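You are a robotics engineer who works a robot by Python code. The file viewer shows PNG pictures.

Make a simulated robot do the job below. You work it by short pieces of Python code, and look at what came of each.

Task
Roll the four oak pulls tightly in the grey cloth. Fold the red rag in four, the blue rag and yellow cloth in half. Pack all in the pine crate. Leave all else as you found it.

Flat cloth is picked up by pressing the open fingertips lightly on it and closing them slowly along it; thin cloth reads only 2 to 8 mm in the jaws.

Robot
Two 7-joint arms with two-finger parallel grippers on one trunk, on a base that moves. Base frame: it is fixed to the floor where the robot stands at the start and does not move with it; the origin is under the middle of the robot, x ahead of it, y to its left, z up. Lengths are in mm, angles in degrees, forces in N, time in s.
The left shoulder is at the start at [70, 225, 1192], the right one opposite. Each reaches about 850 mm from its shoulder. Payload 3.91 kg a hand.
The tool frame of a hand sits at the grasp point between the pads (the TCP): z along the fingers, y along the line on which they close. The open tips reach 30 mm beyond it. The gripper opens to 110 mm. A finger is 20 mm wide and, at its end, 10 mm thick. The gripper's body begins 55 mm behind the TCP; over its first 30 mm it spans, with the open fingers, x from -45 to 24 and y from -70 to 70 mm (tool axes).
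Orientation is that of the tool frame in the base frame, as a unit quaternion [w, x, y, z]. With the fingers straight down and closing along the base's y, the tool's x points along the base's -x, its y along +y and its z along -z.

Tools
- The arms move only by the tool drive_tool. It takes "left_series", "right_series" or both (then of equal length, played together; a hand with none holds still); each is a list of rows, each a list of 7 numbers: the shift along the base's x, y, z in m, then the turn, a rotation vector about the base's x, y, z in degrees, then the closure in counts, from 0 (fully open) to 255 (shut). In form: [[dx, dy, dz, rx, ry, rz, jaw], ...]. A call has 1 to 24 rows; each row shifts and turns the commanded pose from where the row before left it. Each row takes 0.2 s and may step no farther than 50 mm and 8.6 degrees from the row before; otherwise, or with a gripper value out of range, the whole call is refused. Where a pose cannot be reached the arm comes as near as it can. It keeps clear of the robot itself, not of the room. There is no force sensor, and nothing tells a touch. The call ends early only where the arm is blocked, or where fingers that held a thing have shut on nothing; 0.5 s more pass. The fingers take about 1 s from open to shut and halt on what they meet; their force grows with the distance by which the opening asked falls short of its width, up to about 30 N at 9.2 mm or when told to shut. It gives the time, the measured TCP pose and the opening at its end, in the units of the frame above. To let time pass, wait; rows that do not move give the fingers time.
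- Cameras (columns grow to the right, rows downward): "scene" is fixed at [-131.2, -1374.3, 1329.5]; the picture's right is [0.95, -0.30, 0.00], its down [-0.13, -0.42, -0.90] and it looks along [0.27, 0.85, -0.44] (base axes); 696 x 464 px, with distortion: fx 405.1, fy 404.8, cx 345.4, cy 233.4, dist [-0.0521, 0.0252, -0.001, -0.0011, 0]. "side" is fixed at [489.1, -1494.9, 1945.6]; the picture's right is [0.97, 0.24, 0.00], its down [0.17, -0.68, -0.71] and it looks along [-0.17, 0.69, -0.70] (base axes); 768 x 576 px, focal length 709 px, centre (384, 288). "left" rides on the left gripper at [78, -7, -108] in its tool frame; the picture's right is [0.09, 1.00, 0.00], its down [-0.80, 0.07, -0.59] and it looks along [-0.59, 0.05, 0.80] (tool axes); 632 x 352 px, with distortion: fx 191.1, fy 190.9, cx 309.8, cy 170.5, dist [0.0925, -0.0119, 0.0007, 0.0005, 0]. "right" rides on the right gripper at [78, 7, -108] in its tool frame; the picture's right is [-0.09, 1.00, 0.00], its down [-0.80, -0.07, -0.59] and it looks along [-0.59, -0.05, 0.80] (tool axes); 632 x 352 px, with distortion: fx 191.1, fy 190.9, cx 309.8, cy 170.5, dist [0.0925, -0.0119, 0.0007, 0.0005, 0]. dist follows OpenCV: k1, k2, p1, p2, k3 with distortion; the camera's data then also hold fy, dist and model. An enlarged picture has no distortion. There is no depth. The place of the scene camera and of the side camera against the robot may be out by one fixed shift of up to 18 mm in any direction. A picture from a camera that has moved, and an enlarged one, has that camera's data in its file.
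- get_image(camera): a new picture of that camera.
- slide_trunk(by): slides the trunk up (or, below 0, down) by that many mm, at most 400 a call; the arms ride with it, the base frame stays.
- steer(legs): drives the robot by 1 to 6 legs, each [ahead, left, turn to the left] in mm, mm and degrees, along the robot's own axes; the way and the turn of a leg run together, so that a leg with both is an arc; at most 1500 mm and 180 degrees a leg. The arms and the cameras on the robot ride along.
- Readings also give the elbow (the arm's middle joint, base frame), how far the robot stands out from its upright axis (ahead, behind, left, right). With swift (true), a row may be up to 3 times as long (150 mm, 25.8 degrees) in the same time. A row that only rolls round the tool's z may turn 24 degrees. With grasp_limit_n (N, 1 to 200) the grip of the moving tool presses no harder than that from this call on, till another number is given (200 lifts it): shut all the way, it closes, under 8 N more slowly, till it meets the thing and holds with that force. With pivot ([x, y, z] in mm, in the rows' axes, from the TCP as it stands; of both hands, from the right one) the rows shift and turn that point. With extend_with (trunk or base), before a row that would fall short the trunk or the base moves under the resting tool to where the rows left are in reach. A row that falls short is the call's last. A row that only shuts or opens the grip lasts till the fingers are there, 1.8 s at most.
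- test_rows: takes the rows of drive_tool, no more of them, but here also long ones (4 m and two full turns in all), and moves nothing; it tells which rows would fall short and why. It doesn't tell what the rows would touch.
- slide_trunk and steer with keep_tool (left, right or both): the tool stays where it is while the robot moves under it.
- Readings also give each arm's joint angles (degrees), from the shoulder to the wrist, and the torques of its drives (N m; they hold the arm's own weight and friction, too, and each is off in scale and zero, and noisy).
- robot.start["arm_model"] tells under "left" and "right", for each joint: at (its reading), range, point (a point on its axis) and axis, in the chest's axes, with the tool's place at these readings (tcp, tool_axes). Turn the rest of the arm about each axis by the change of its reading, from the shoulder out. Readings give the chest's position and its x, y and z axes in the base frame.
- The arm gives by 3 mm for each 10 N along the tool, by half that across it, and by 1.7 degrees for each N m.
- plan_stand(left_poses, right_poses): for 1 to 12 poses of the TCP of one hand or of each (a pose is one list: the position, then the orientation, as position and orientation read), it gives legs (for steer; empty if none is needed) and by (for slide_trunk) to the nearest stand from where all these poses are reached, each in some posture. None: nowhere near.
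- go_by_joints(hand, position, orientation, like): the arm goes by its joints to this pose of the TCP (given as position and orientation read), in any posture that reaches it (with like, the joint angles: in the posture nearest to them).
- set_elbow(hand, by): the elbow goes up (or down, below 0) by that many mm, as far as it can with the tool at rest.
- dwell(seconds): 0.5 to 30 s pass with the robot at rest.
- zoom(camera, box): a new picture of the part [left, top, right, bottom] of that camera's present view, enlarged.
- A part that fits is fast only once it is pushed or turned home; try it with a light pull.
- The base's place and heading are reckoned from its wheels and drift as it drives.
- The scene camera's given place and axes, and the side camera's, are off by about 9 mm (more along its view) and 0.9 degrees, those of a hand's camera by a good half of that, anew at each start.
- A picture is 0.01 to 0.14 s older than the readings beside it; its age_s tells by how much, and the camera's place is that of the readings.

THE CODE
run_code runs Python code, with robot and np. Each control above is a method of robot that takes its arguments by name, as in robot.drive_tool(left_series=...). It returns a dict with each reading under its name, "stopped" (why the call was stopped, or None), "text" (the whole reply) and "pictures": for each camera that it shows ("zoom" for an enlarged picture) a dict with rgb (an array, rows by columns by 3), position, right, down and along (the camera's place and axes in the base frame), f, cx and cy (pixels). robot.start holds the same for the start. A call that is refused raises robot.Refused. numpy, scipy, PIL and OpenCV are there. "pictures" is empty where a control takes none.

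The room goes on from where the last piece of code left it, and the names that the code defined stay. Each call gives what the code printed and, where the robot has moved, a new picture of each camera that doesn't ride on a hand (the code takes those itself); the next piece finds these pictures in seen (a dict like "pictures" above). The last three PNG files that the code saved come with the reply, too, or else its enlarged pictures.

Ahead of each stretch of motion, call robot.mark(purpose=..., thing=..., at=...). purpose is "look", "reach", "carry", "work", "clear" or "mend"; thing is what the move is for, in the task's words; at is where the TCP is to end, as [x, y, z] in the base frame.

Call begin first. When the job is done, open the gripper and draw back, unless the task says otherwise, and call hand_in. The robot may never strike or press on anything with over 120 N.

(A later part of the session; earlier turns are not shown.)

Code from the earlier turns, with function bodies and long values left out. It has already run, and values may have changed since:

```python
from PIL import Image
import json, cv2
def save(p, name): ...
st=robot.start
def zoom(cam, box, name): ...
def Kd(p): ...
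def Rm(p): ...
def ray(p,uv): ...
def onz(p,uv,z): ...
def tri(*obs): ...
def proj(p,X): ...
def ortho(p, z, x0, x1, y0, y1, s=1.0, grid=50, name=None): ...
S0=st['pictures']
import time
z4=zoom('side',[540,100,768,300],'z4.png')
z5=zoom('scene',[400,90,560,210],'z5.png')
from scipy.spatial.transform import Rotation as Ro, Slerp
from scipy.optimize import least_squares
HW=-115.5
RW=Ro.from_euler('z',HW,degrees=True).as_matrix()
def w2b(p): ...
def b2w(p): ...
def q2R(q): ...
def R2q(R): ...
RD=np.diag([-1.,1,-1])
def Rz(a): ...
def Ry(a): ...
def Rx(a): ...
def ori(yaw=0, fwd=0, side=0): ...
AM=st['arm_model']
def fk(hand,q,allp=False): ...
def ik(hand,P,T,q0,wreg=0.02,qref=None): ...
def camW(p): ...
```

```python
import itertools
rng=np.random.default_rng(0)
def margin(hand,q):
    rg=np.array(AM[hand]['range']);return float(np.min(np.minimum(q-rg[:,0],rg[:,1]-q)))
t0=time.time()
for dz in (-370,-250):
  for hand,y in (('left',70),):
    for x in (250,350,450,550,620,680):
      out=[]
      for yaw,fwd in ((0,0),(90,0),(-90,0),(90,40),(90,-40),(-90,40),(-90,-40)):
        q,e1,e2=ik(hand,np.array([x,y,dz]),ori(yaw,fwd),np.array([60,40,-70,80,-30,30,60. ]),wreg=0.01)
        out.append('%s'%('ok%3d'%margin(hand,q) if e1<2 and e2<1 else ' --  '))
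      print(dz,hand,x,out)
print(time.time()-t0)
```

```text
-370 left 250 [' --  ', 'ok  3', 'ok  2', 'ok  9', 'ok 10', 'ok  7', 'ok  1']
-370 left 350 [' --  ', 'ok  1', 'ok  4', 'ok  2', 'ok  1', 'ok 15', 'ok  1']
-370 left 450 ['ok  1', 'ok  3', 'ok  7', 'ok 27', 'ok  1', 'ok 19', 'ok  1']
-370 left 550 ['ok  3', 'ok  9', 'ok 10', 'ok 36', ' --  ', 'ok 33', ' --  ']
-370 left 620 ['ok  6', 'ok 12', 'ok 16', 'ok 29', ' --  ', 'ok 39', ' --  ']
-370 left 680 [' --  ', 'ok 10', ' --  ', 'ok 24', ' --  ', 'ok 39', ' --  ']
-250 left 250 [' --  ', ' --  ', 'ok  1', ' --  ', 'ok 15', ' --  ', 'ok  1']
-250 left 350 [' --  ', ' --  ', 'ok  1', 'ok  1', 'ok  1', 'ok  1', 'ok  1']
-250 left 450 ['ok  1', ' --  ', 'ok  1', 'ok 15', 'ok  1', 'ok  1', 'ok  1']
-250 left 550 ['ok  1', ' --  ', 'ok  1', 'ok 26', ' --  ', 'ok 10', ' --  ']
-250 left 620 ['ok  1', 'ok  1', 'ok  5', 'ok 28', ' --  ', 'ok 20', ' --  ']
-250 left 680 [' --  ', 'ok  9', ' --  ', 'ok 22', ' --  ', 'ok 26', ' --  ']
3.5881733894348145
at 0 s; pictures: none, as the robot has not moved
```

```python
def axes0(hand):
    m=AM[hand];R=np.eye(3);out=[]
    for i in range(7):
        a=np.array(m['axis'][i]);a=a/np.linalg.norm(a)
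        out.append(R@a);R=R@Ro.from_rotvec(a*np.radians(0-m['at'][i])).as_matrix()
    return np.round(out,2)
print(axes0('left'),axes0('right'))
# fast fk
Z={}
for h in ('left','right'):
    P,T,pts=fk(h,np.zeros(7),True)
    m=AM[h];R=np.eye(3);out=[]
    for i in range(7):
        a=np.array(m['axis'][i]);a=a/np.linalg.norm(a)
        out.append(R@a);R=R@Ro.from_rotvec(a*np.radians(0-m['at'][i])).as_matrix()
    A=np.array(out);Ks=np.array([[[0,-a[2],a[1]],[a[2],0,-a[0]],[-a[1],a[0],0]] for a in A])
    Z[h]=(P,T,pts,A,Ks,Ks@Ks,np.array(m['range']))
I3=np.eye(3)
def fkj(h,q):
    P0,T0,pts,A,K,K2,rg=Z[h];qr=np.radians(q);R=I3;t=np.zeros(3);ps=np.zeros((7,3));ax=np.zeros((7,3))
    s=np.sin(qr);c=1-np.cos(qr)
    for i in range(7):
        ps[i]=R@pts[i]+t;ax[i]=R@A[i]
        Ri=I3+s[i]*K[i]+c[i]*K2[i];t=R@(pts[i]-Ri@pts[i])+t;R=R@Ri
    P=R@P0+t;J=np.r_[np.cross(ax,P-ps).T,300*ax.T]*np.pi/180
    return P,R@T0,J,ps
def rvec(R):
    v=np.array([R[2,1]-R[1,2],R[0,2]-R[2,0],R[1,0]-R[0,1]])/2;s=np.linalg.norm(v);a=np.arctan2(s,(np.trace(R)-1)/2)
    return v*(a/s if s>1e-9 else 1)
def ik2(h,P,T,q0,it=60,cent=0.5):
    rg=Z[h][6];mid=rg.mean(1);hw=(rg[:,1]-rg[:,0])/2;q=np.array(q0,float)
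    for k in range(it):
        p,t,J,ps=fkj(h,q);e=np.r_[P-p,300*rvec(T@t.T)]
        Ji=J.T@np.linalg.inv(J@J.T+0.05*np.eye(6));dq=Ji@e
        if k<it-8:
            g=-cent*10*((q-mid)/hw)**5;dq+=(np.eye(7)-Ji@J)@g
        n=np.abs(dq).max()
        if n>12:dq*=12/n
        q=np.clip(q+dq,rg[:,0],rg[:,1])
    p,t,J,ps=fkj(h,q)
    return q,np.linalg.norm(P-p)+300*np.linalg.norm(rvec(T@t.T)),ps[3]
def best(h,P,T,n=8):
    rg=Z[h][6];res=[]
    for k in range(n):
        q,e,el=ik2(h,np.array(P,float),T,rng.uniform(rg[:,0]*0.7,rg[:,1]*0.7))
        if e<2:res.append((margin(h,q),q,el))
    res.sort(key=lambda a:-a[0]);return res
t0=time.time()
for dz in (-500,-400,-300):
    for x in (300,400,500,600):
        for yaw,fwd in ((90,0),(-90,0),(0,0)):
            r=best('left',[x,70,dz],ori(yaw,fwd))
            print(dz,x,yaw,(round(r[0][0]),np.round(r[0][1]),np.round(r[0][2])) if r else None)
print(time.time()-t0)
```

```text
[[ 0. -1.  0.]
 [ 1. -0.  0.]
 [-0.  0.  1.]
 [ 0. -1.  0.]
 [ 1.  0.  0.]
 [ 0. -1.  0.]
 [-0.  0.  1.]] [[ 0. -1.  0.]
 [-1.  0. -0.]
 [ 0. -0. -1.]
 [-0. -1.  0.]
 [-1.  0. -0.]
 [-0. -1.  0.]
 [ 0. -0. -1.]]
-500 300 90 (25, array([-16.,  11., -33., 109.,   3., -90., 122.]), array([   3.,  273., -291.]))
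-500 300 -90 (21, array([  -7.,   11.,  -49.,  104.,   63.,  -92., -103.]), array([  42.,  270., -297.]))
-500 300 0 (25, array([-15.,  12., -37., 109.,  17., -90.,  21.]), array([   8.,  275., -291.]))
-500 400 90 (23, array([ -2.,   1., -26.,  94.,   2., -92., 114.]), array([  74.,  224., -301.]))
-500 400 -90 (13, array([ 58.,  24., -93.,  85., -71., -27.,  58.]), array([ 307.,  329., -150.]))
-500 400 0 (23, array([ -1.,   1., -29.,  93.,  18., -92.,  11.]), array([  78.,  225., -301.]))
-500 500 90 (24, array([  73.,   11., -112.,   63.,  -60.,   -4., -126.]), array([350., 267., -93.]))
-500 500 -90 (21, array([ 22.,  -2., -15.,  65., -53., -85., -22.]), array([ 197.,  211., -270.]))
-500 500 0 (21, array([ 22.,  -2., -16.,  65., -54., -85.,  69.]), array([ 199.,  211., -269.]))
-500 600 90 (14, array([ 39.,  -9., -14.,  38.,  -8., -78., 114.]), array([ 269.,  175., -216.]))
-500 600 -90 (18, array([ 50.,  -5., -25.,  24., -42., -67., -30.]), array([ 306.,  193., -178.]))
-500 600 0 (18, array([ 51.,  -5., -26.,  22., -44., -65.,  62.]), array([ 310.,  193., -173.]))
-400 300 90 (22, array([  91.,   21., -121.,  120.,  -62.,  -13.,  -84.]), array([353., 318.,  -2.]))
-400 300 -90 (13, array([  83.,   25., -112.,  119.,  -71.,  -18.,   92.]), array([343., 337., -42.]))
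-400 300 0 (8, array([  -9.,   16.,  -42.,  123.,   20., -107.,   24.]), array([  37.,  297., -291.]))
-400 400 90 (7, array([  -0.,   -1.,  -24.,  108.,   -2., -108.,  117.]), array([  83.,  216., -300.]))
-400 400 -90 (13, array([  83.,   24., -108.,  101.,  -71.,  -10.,   76.]), array([345., 333., -40.]))
-400 400 0 (7, array([  -0.,    0.,  -26.,  108.,    1., -108.,   25.]), array([  85.,  221., -300.]))
-400 500 90 (24, array([  93.,   13., -122.,   80.,  -60.,    8., -112.]), array([362., 281.,   3.]))
-400 500 -90 (14, array([  84.,   17., -108.,   77.,  -70.,   -1.,   61.]), array([357., 297., -37.]))
-400 500 0 (10, array([  17.,   -4.,  -22.,   87.,    9., -105.,   14.]), array([ 171.,  196., -280.]))
-400 600 90 (15, array([ 42.,  -8.,  -5.,  50., -49., -94., 148.]), array([ 279.,  181., -208.]))
-400 600 -90 (16, array([ 46.,  -7.,  -6.,  44., -61., -91., -19.]), array([ 294.,  188., -193.]))
-400 600 0 (16, array([ 46.,  -7.,  -6.,  44., -61., -91.,  71.]), array([ 294.,  188., -193.]))
-300 300 90 None
-300 300 -90 (14, array([ 105.,   24., -112.,  130.,  -70.,    1.,  103.]), array([340., 335.,  65.]))
-300 300 0 (7, array([ 112.,   21., -118.,  131.,  -62.,    3., -165.]), array([335., 321.,  97.]))
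-300 400 90 None
-300 400 -90 (14, array([ 104.,   24., -113.,  111.,  -70.,    6.,   86.]), array([341., 334.,  61.]))
-300 400 0 None
-300 500 90 (18, array([ 105.,   16., -118.,   88.,  -66.,   15., -109.]), array([352., 296.,  67.]))
-300 500 -90 (13, array([ 102.,   18., -114.,   87.,  -71.,   12.,   69.]), array([353., 302.,  51.]))
-300 500 0 (7, array([  96.,   19., -106.,   86.,  -77.,    7.,  156.]), array([355., 309.,  26.]))
-300 600 90 (18, array([ 101.,    2., -126.,   56.,  -66.,   29., -124.]), array([363., 224.,  48.]))
-300 600 -90 (8, array([  95.,    4., -113.,   51.,  -76.,   18.,   48.]), array([366., 231.,  21.]))
-300 600 0 (5, array([  39.,  -11.,  -12.,   69.,   -3., -110.,   18.]), array([ 269.,  167., -214.]))
2.408839702606201
at 0 s; pictures: none, as the robot has not moved
```

```python
def arc_leg(cur,tgt):
    # cur,tgt: (x,y,heading) in base frame -> one constant-twist leg
    d=Rz(-cur[2])[:2,:2]@(np.array(tgt[:2])-np.array(cur[:2]));th=(tgt[2]-cur[2]+180)%360-180
    k=1 if abs(th)<1e-6 else np.radians(th/2)/np.sin(np.radians(th/2))
    v=Rz(-th/2)[:2,:2]@d*k
    return [float(v[0]),float(v[1]),float(th)]
def upd(r):
    global last
    last=r;return r
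def tcpW(h): return b2w(last[h+'_position'])
def oriW(h): return RW.T@q2R(last[h+'_orientation'])
def status():
    b=last['robot x, y, heading']
    print('t',last['clock'],'stopped',last['stopped'],'baseW',np.round(b2w([b[0],b[1],0])[:2],1),'head',b[2],'chest z',last['chest position'][2])
    for h in ('left','right'):
        T=oriW(h);print(h,np.round(tcpW(h),1),'z',np.round(T[:,2],3),'y',np.round(T[:,1],3),'w',last[h+'_gripper_width'],'q',last[h+'_joint angles'])
def pic(c,name=None,sc=2):
    p=camW(robot.get_image(camera=c)['pictures'][c])
    if name: Image.fromarray(p['rgb']).resize((int(p['rgb'].shape[1]*sc),int(p['rgb'].shape[0]*sc)),Image.LANCZOS).save(name)
    return p
def mark(purpose,thing,atW): robot.mark(purpose=purpose,thing=thing,at=[float(x) for x in w2b(atW)])
tg=w2b([410,530,0]);leg=arc_leg(st['robot x, y, heading'],(tg[0],tg[1],HW));print(leg)
mark('reach','oak pulls',[800,262,830])
upd(robot.steer(legs=[leg]));print(last['text']);status()
L1=pic('left','left.png');R1=pic('right','right.png')
```

```text
[790.7083365975145, -76.09327623759252, -115.6]
clock: 5.5
left_position: [34.0, -1040.6, 1188.1]
left_orientation: [0.001, 0.849, 0.529, 0.001]
left_gripper_width: 110.0
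left_joint angles: [143.5, -11.2, -130.2, 63.8, -73.6, 68.2, 155.0]
left_joint torques: [14.5, 6.5, 2.79, -7.64, 0.06, 0.02, 0.01]
left_elbow: [314.0, -892.0, 1418.0]
right_position: [-292.3, -401.2, 1112.3]
right_orientation: [0.0, 0.848, 0.53, 0.001]
right_gripper_width: 110.0
right_joint angles: [143.8, 20.2, 67.2, 108.4, 67.9, 45.2, 121.5]
right_joint torques: [4.27, -6.73, -4.56, -8.64, -0.04, 0.02, 0.02]
right_elbow: [-121.0, -648.0, 1419.0]
trunk travel left (down, up): [-687.0, 253.0]
robot x, y, heading: [286.8, -594.2, -116.3]
stands out: [560.0, 260.0, 290.0, 680.0]
chest position: [285.5, -598.8, 1191.6]
chest axes: [[-0.4391, -0.8985, -0.0026], [0.8985, -0.4391, 0.002], [-0.003, -0.0014, 1.0]]
cut short: leg 1
t 5.5 stopped None baseW [412.8 514.7] head -116.3 chest z 1191.6
left [ 924.6  478.7 1188.1] z [-0.001  0.003 -1.   ] y [0.011 1.    0.003] w 110.0 q [143.5, -11.2, -130.2, 63.8, -73.6, 68.2, 155.0]
right [ 488.   -91.1 1112.3] z [-0.002  0.001 -1.   ] y [0.009 1.    0.001] w 110.0 q [143.8, 20.2, 67.2, 108.4, 67.9, 45.2, 121.5]
at 5 s; pictures: scene, side, left.png, right.png
```

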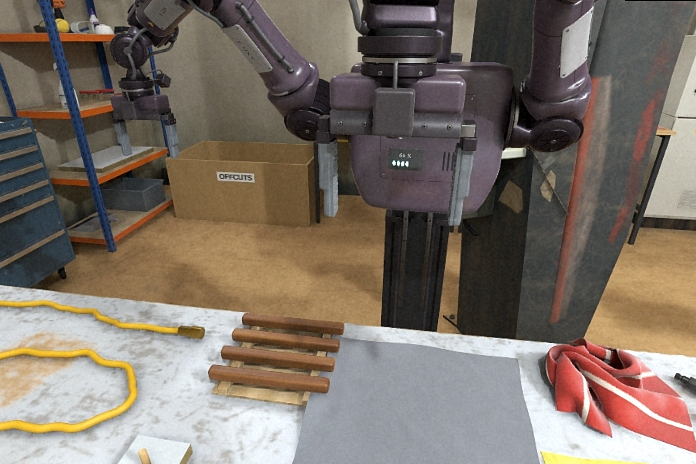

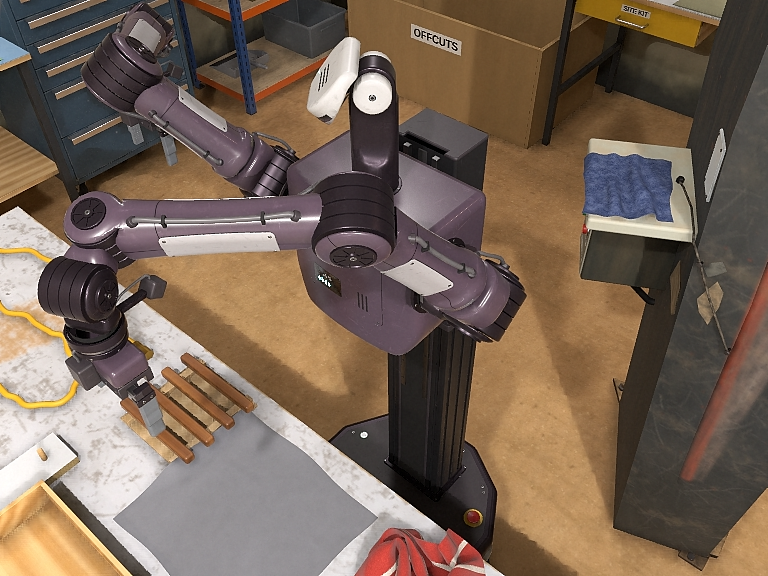

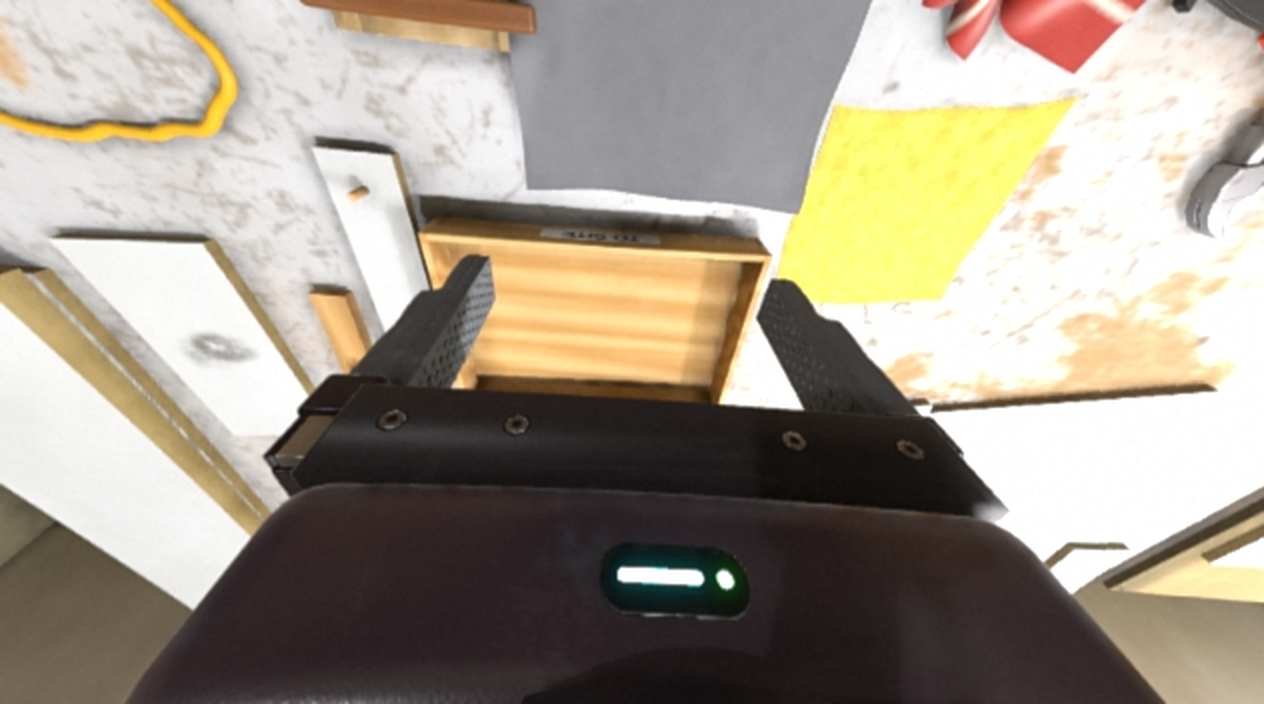

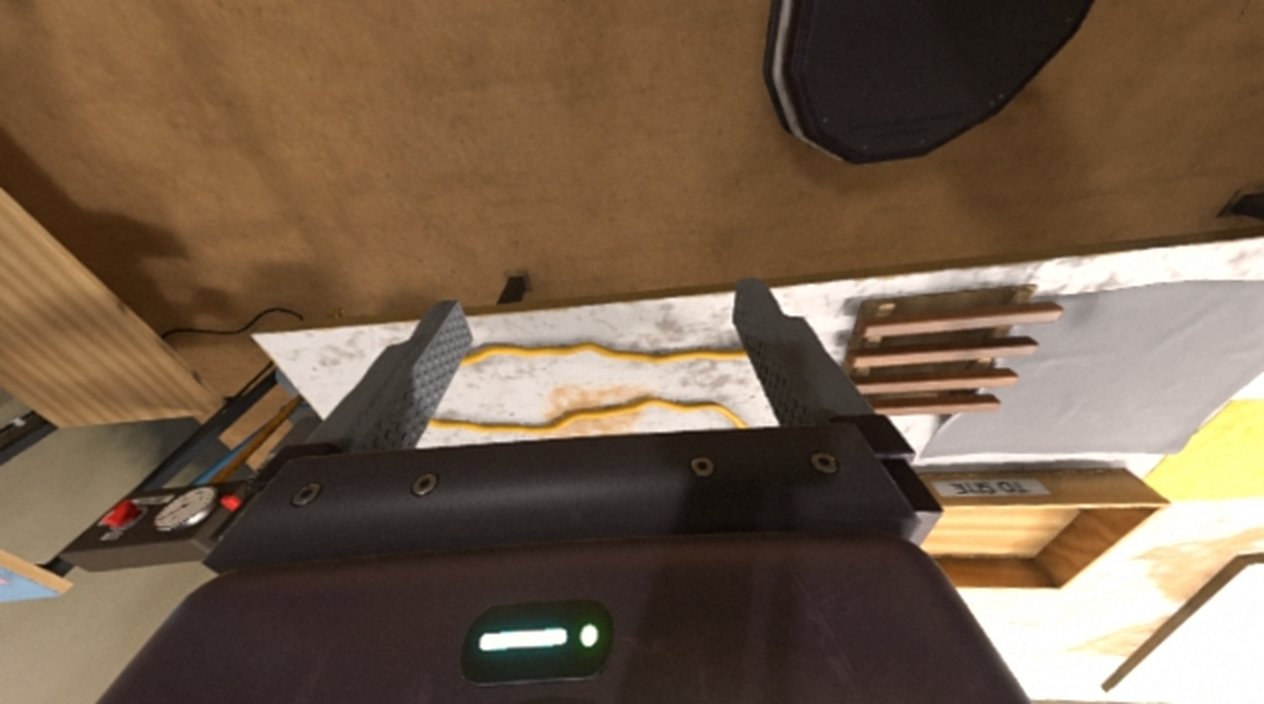

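```python
def top(p,z,X0,X1,Y0,Y1,s=1.0,grid=50,name=None):
    # robot's view: X' up, Y' to the left
    ys=np.arange(Y1,Y0,-1/s); xs=np.arange(X1,X0,-1/s)
    Y,X=np.meshgrid(ys,xs);P=np.stack([X.ravel(),Y.ravel(),np.full(X.size,float(z))],1)
    K,d=Kd(p);c=(P-np.array(p['position']))@Rm(p).T
    a=c[:,0]/c[:,2];b=c[:,1]/c[:,2];r2=a*a+b*b
    k=1+d[0]*r2+d[1]*r2*r2+d[4]*r2**3
    u=(a*k+2*d[2]*a*b+d[3]*(r2+2*a*a))*K[0,0]+K[0,2]; v=(b*k+d[2]*(r2+2*b*b)+2*d[3]*a*b)*K[1,1]+K[1,2]
    bad=(c[:,2]<=1)|(r2>4.5);u[bad]=-100
    im=cv2.remap(np.ascontiguousarray(p['rgb']),u.reshape(X.shape).astype(np.float32),v.reshape(X.shape).astype(np.float32),cv2.INTER_CUBIC)
    if grid:
        ov=im.copy()
        for g in np.arange(np.ceil(Y0/grid)*grid,Y1,grid): cv2.line(ov,(int((Y1-g)*s),0),(int((Y1-g)*s),im.shape[0]),(0,255,255),1)
        for g in np.arange(np.ceil(X0/grid)*grid,X1,grid): cv2.line(ov,(0,int((X1-g)*s)),(im.shape[1],int((X1-g)*s)),(0,255,255),1)
        im=cv2.addWeighted(ov,0.3,im,0.7,0);lab=grid if grid*s>=45 else 2*grid
        for g in np.arange(np.ceil(Y0/lab)*lab,Y1,lab): cv2.putText(im,str(int(g)),(int((Y1-g)*s)+2,12),0,0.4,(255,0,255),1,cv2.LINE_AA)
        for g in np.arange(np.ceil(X0/lab)*lab,X1,lab): cv2.putText(im,str(int(g)),(2,int((X1-g)*s)-2),0,0.4,(255,0,255),1,cv2.LINE_AA)
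    if name: Image.fromarray(im).save(name)
    return im
def zoomW(cam,box,name=None):
    p=camW(robot.zoom(camera=cam,box=box)['pictures']['zoom'])
    if name: save(p,name)
    return p
top(L1,797,600,1450,-100,1300,0.9,name='o1.png')
top(camW(seen['side']),797,600,1450,-100,1300,0.9,name='o2.png')
zl=zoomW('left',[190,60,420,210],'z1.png');print({a:b for a,b in zl.items() if a!='rgb'},zl['rgb'].shape)
```

```text
{'position': array([ 847.3039124 ,  471.61608331, 1295.6       ]), 'right': array([-7.93800742e-02,  9.96832114e-01,  5.00000000e-04]), 'down': array([0.80228004, 0.06358453, 0.5936    ]), 'along': array([ 0.59175189,  0.04737032, -0.8047    ]), 'f': 456.3, 'cx': 326.7, 'cy': 257.1, 'age_s': 0.019} (351, 632, 3)
at 5 s; pictures: o1.png, o2.png, z1.png
```

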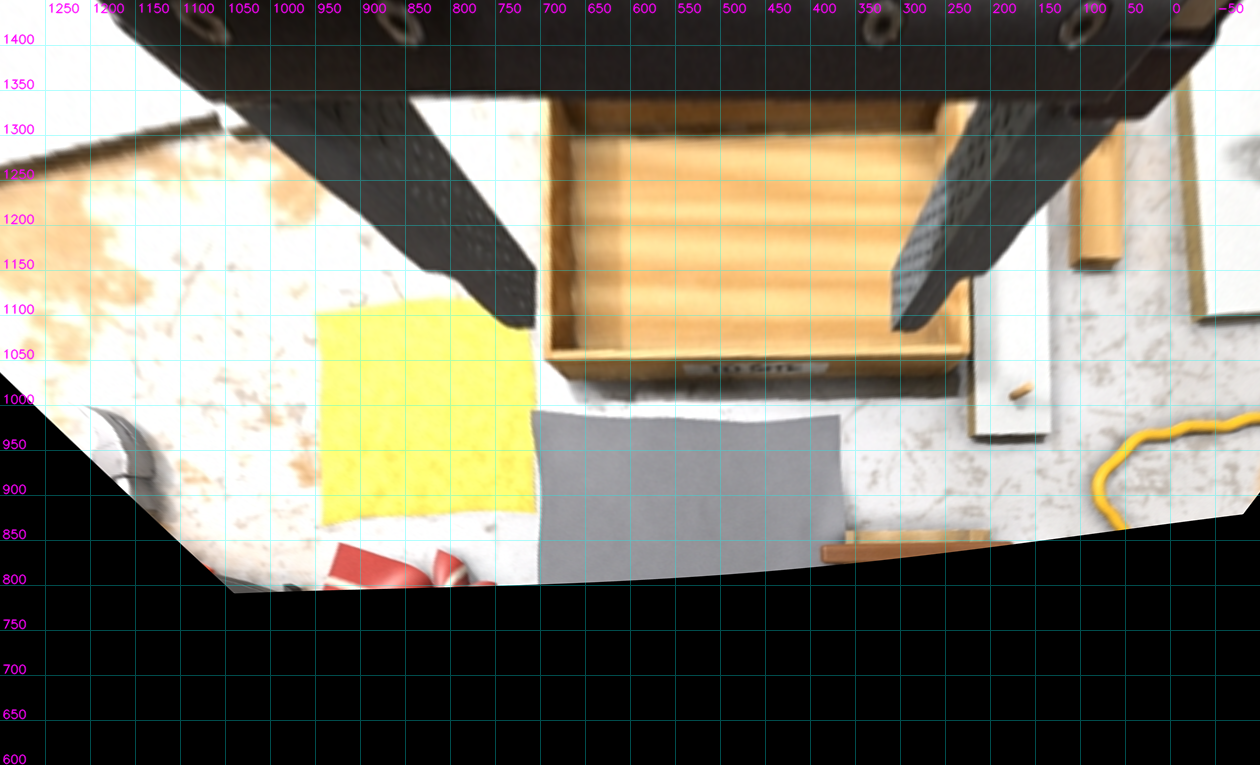

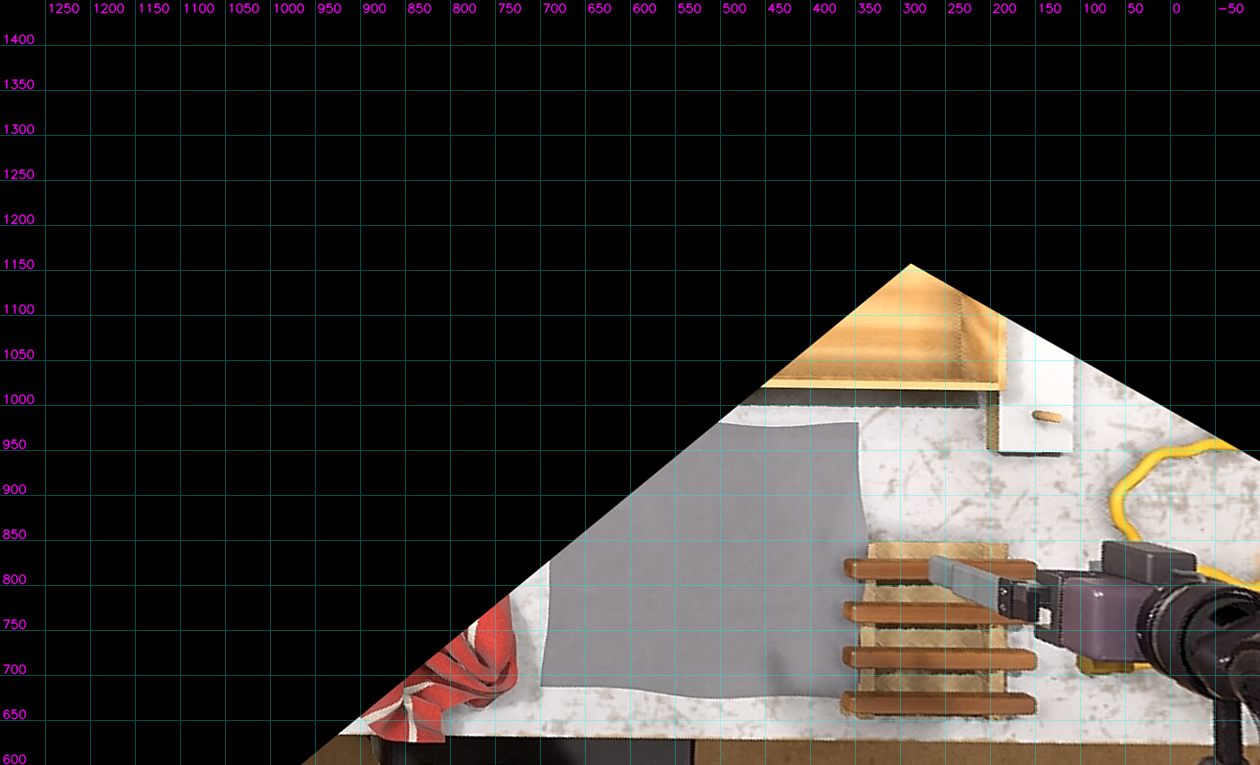

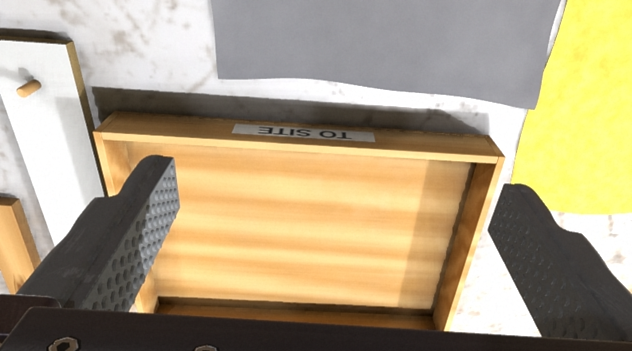

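```python
def toChest(PW,TW,dtr=0,dbase=(0,0)):
    C=np.array(last['chest axes']);c=np.array(last['chest position'])+[0,0,dtr]+w2b([dbase[0],dbase[1],0])
    return C@(w2b(PW)-c),C@RW@TW
def chk(h,poses,dtr=0,dbase=(0,0),q=None,show=True):
    q=np.array(last[h+'_joint angles']) if q is None else q
    P0,T0=tcpW(h)+[dbase[0],dbase[1],dtr],oriW(h)
    for P,T in poses:
        sl=Slerp([0,1],Ro.from_matrix([T0,T]));worst=0
        for s in np.linspace(0,1,7)[1:]:
            p,t=toChest(P0+(np.array(P)-P0)*s,sl(s).as_matrix(),dtr,dbase)
            q,e,el=ik2(h,p,t,q,it=25);worst=max(worst,e)
        if show: print(h,np.round(P),'err %.0f worst %.0f margin %.0f'%(e,worst,margin(h,q)),np.round(q),'elbow',np.round(el))
        P0,T0=np.array(P,float),T
    return q
for dtr in (0,80,160):
    print('trunk',dtr)
    chk('right',[([700,280,950],ori(90)),([700,280,835],ori(90)),([810,280,835],ori(90)),([810,530,835],ori(90)),([700,450,825],ori(90)),([980,450,825],ori(90)),([980,450,825],ori(90,30)),([700,450,825],ori(90,30)),([850,450,850],ori(90,-30))],dtr)
    chk('left',[([700,620,950],ori(-90)),([700,620,825],ori(-90)),([980,620,825],ori(-90))],dtr)
```

```text
trunk 0
right [700 280 950] err 152 worst 152 margin 0 [158. -23. 147. 144.  37.  16.  90.] elbow [ 185. -114.  256.]
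right [700 280 835] err 169 worst 169 margin 0 [126. -23. 147. 140.  36.  -9.  97.] elbow [ 302. -115.  155.]
right [810 280 835] err 127 worst 165 margin 0 [123. -23. 147. 120.  38.   6. 105.] elbow [ 310. -115.  140.]
right [810 530 835] err 769 worst 769 margin 0 [146. -23. 147. 144.  31. -10. 153.] elbow [ 235. -114.  225.]
right [700 450 825] err 591 worst 739 margin 0 [145. -23. 147. 144.  30. -16. 125.] elbow [ 240. -114.  221.]
right [980 450 825] err 225 worst 599 margin 0 [110. -23. 147.  76.  43.  27. 138.] elbow [ 336. -115.   79.]
right [980 450 825] err 979 worst 979 margin 0 [136. -23. 147. 144. -15. -23. 172.] elbow [ 274. -114.  190.]
right [700 450 825] err 793 worst 1074 margin 0 [170. -23. 147. 144.  23. -43. 104.] elbow [ 131. -114.  274.]
right [850 450 850] err 164 worst 731 margin 0 [108. -23. 147.  76.  72.  44. 153.] elbow [ 338. -115.   72.]
left [700 620 950] err 0 worst 0 margin 3 [ 120.   33. -113.  141.  -67.   12.  106.] elbow [296. 376. 126.]
left [700 620 825] err 0 worst 0 margin 14 [  93.   31. -117.  130.  -68.  -14.   96.] elbow [333. 368.   4.]
left [980 620 825] err 0 worst 0 margin 15 [  90.   16. -113.   66.  -69.    9.   53.] elbow [360. 291.  -6.]
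trunk 80
right [700 280 950] err 159 worst 159 margin 0 [135. -23. 147. 144.  37.  -3.  95.] elbow [ 275. -114.  189.]
right [700 280 835] err 179 worst 179 margin 0 [108. -23. 147. 130.  32. -18. 103.] elbow [ 338. -115.   72.]
right [810 280 835] err 114 worst 170 margin 0 [107. -23. 147. 110.  35.  -1. 108.] elbow [ 339. -115.   70.]
right [810 530 835] err 936 worst 936 margin 0 [135. -23. 147. 144.  11. -21. 166.] elbow [ 276. -114.  188.]
right [700 450 825] err 737 worst 899 margin 0 [128. -23. 147. 144.   9. -30. 142.] elbow [ 296. -115.  162.]
right [980 450 825] err 170 worst 774 margin 0 [ 95. -23. 147.  64.  37.  27. 138.] elbow [ 347. -115.   11.]
right [980 450 825] err 874 worst 874 margin 0 [121. -23. 147. 132. -14. -23. 161.] elbow [ 316. -115.  129.]
right [700 450 825] err 1200 worst 1200 margin 0 [139. -23. 147. 144. -60. -20. 172.] elbow [ 262. -114.  203.]
right [850 450 850] err 119 worst 802 margin 0 [ 94. -23. 147.  64.  66.  43. 153.] elbow [ 347. -115.    5.]
left [700 620 950] err 0 worst 0 margin 9 [ 105.   30. -119.  135.  -66.   -5.  101.] elbow [328. 363.  61.]
left [700 620 825] err 0 worst 0 margin 17 [  74.   33. -114.  118.  -67.  -27.   83.] elbow [315. 376. -81.]
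left [980 620 825] err 0 worst 0 margin 16 [  76.   13. -105.   53.  -68.   -0.   43.] elbow [354. 274. -74.]
trunk 160
right [700 280 950] err 177 worst 177 margin 0 [116. -23. 147. 135.  34. -15. 100.] elbow [ 326. -115.  108.]
right [700 280 835] err 160 worst 179 margin 0 [ 91. -23. 147. 116.  28. -21. 109.] elbow [ 347. -115.   -8.]
right [810 280 835] err 74 worst 148 margin 0 [ 92. -23. 147.  97.  31.  -4. 113.] elbow [ 347. -115.   -4.]
right [810 530 835] err 1053 worst 1053 margin 0 [124. -23. 147. 144.  -5. -16. 172.] elbow [ 308. -115.  145.]
right [700 450 825] err 1007 worst 1065 margin 0 [116. -23. 147. 144. -29. -33. 172.] elbow [ 326. -115.  108.]
right [980 450 825] err 61 worst 991 margin 0 [ 76. -23. 142.  41.  36.  29. 144.] elbow [ 336. -116.  -80.]
right [980 450 825] err 487 worst 487 margin 0 [ 94. -23. 147.  93.  -3. -17. 138.] elbow [ 347. -115.    6.]
right [700 450 825] err 1180 worst 1205 margin 0 [115. -23. 147. 144. -52.  -6. 172.] elbow [ 327. -115.  107.]
right [850 450 850] err 13 worst 1093 margin 0 [ 77. -23. 147.  43.  63.  46. 157.] elbow [ 336. -115.  -79.]
left [700 620 950] err 0 worst 0 margin 18 [  89.   30. -121.  126.  -64.  -19.   93.] elbow [335. 362. -15.]
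left [700 620 825] err 0 worst 0 margin 22 [  54.   34. -104.  104.  -62.  -37.   65.] elbow [ 273.  381. -156.]
left [980 620 825] err 0 worst 0 margin 20 [ 63.   4. -93.  31. -64.  -9.  26.] elbow [ 334.  229. -137.]
at 5 s; pictures: none, as the robot has not moved
```

```python
mark('reach','oak pulls',[745,250,1000])
upd(robot.slide_trunk(by=140));status()
L2=pic('left','left.png')
p,t=toChest([745,250,1000],ori(90))
q,e,el=ik2('right',p,t,[80,30,-115,110,-65,-20,85]);print(np.round(q),e,el)
try:
    upd(robot.go_by_joints(hand='right',position=[float(x) for x in w2b([745,250,1000])],orientation=R2q(RW@ori(90)),like=[float(x) for x in q]));status()
except robot.Refused as ex: print('refused',ex)
R2=pic('right','right.png')
```

```text
t 7.7 stopped None baseW [412.8 514.7] head -116.4 chest z 1331.4
left [ 926.   477.4 1327.1] z [-0.002  0.004 -1.   ] y [0.011 1.    0.004] w 110.0 q [143.5, -11.3, -130.2, 63.7, -73.5, 68.3, 155.0]
right [ 489.2  -92.1 1251.4] z [-0.002  0.004 -1.   ] y [0.009 1.    0.004] w 110.0 q [143.8, 20.2, 67.3, 108.4, 67.9, 45.1, 121.5]
[  92.   71. -108.  130.  -77.  -10.   57.] 2.252409828684835e-13 [ 1.84042679e+02 -4.98853848e+02 -3.99872070e-02]
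t 20.7 stopped None baseW [412.8 514.7] head -116.4 chest z 1331.7
left [ 925.3  477.9 1327.8] z [-0.001  0.003 -1.   ] y [0.011 1.    0.003] w 110.0 q [143.5, -11.2, -129.9, 63.9, -73.8, 68.1, 155.0]
right [ 744.9  249.6 1000.2] z [-0.002  0.002 -1.   ] y [-1.     0.001  0.002] w 110.0 q [91.7, 70.9, -107.2, 130.5, -77.6, -9.7, 58.0]
at 21 s; pictures: scene, side, left.png, right.png
```

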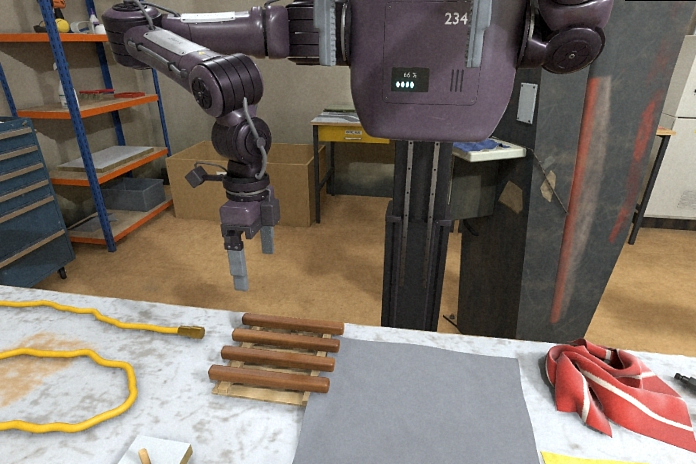

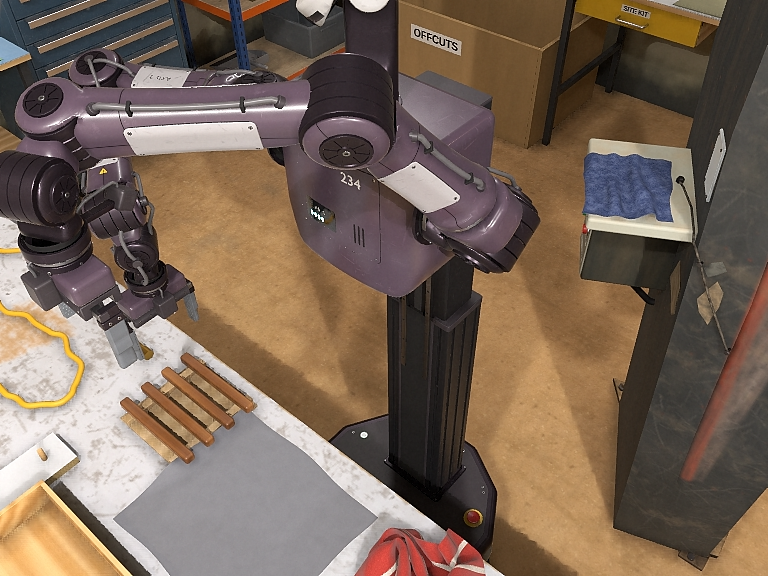

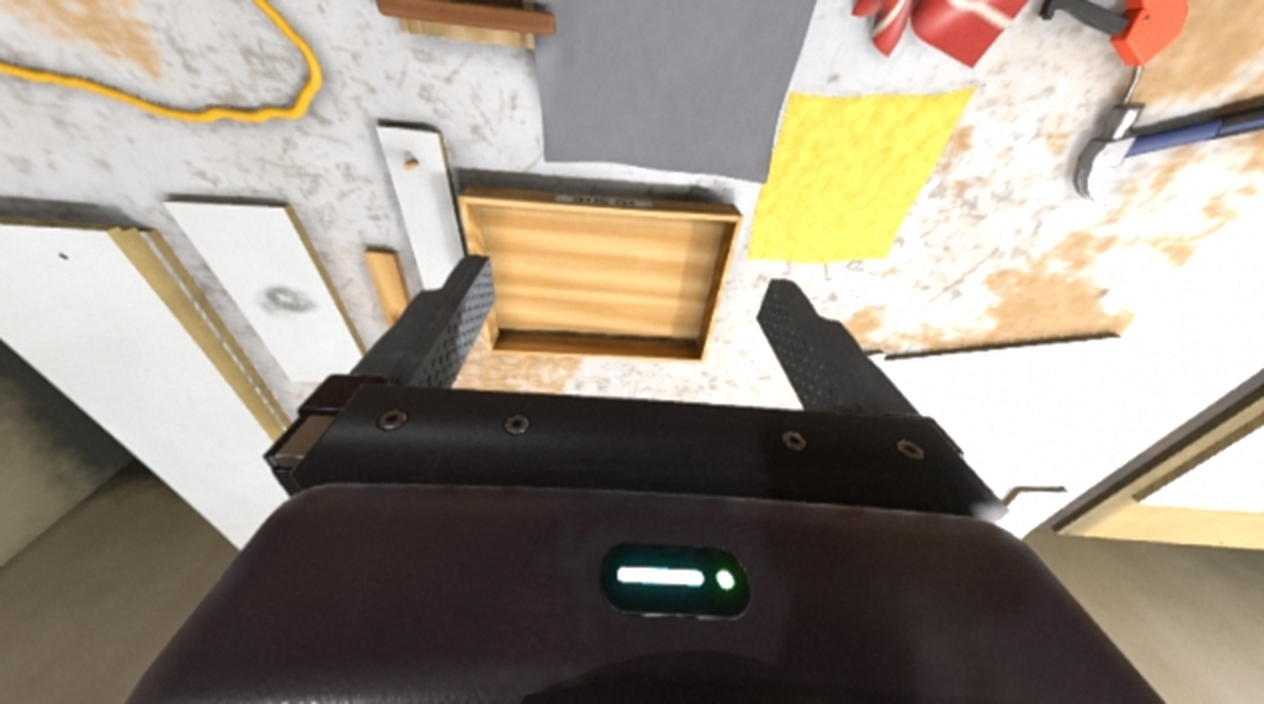

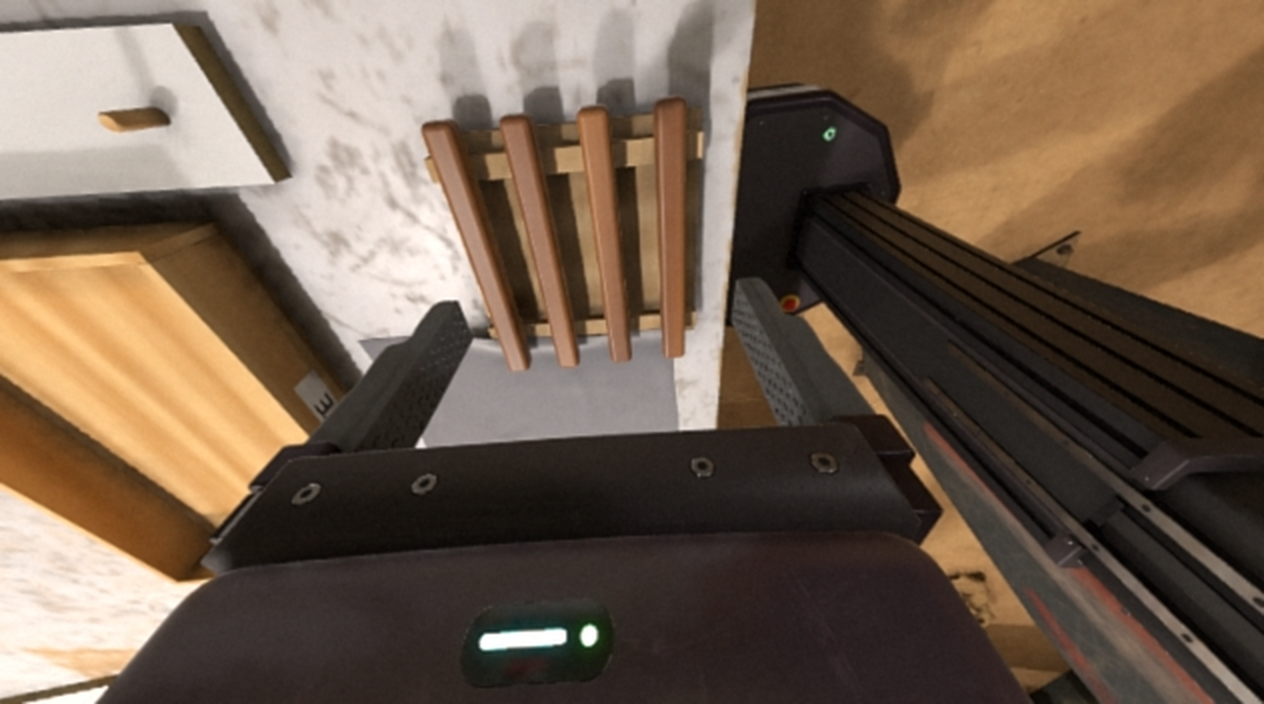

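```python
def zoom2(cam,box,name=None,sc=2):
    p=zoomW(cam,box)
    im=Image.fromarray(p['rgb']);im=im.resize((im.width*sc,im.height*sc),Image.LANCZOS)
    q=dict(p);q['rgb']=np.array(im);q['f']=p['f']*sc;q['cx']=(p['cx']+0.5)*sc-0.5;q['cy']=(p['cy']+0.5)*sc-0.5
    if name: im.save(name)
    return q
zr=zoom2('right',[170,35,420,195],'z1.png')
zs=zoom2('scene',[190,210,370,410],'z2.png')
zd=zoom2('side',[90,290,290,480],'z3.png')
S2={c:camW(seen[c]) for c in ('scene','side')}
pose2={h:(tcpW(h),oriW(h)) for h in ('left','right')}
for z in (zr,zs,zd): print(z['rgb'].shape,z['f'],z['cx'],z['cy'])
```

```text
(702, 1264, 3) 866.0 693.5 591.7
(920, 1392, 3) 1833.8 996.5 106.9
(1152, 1536, 3) 4300.6 1944.7 -11.7
at 21 s; pictures: z1.png, z2.png, z3.png
```

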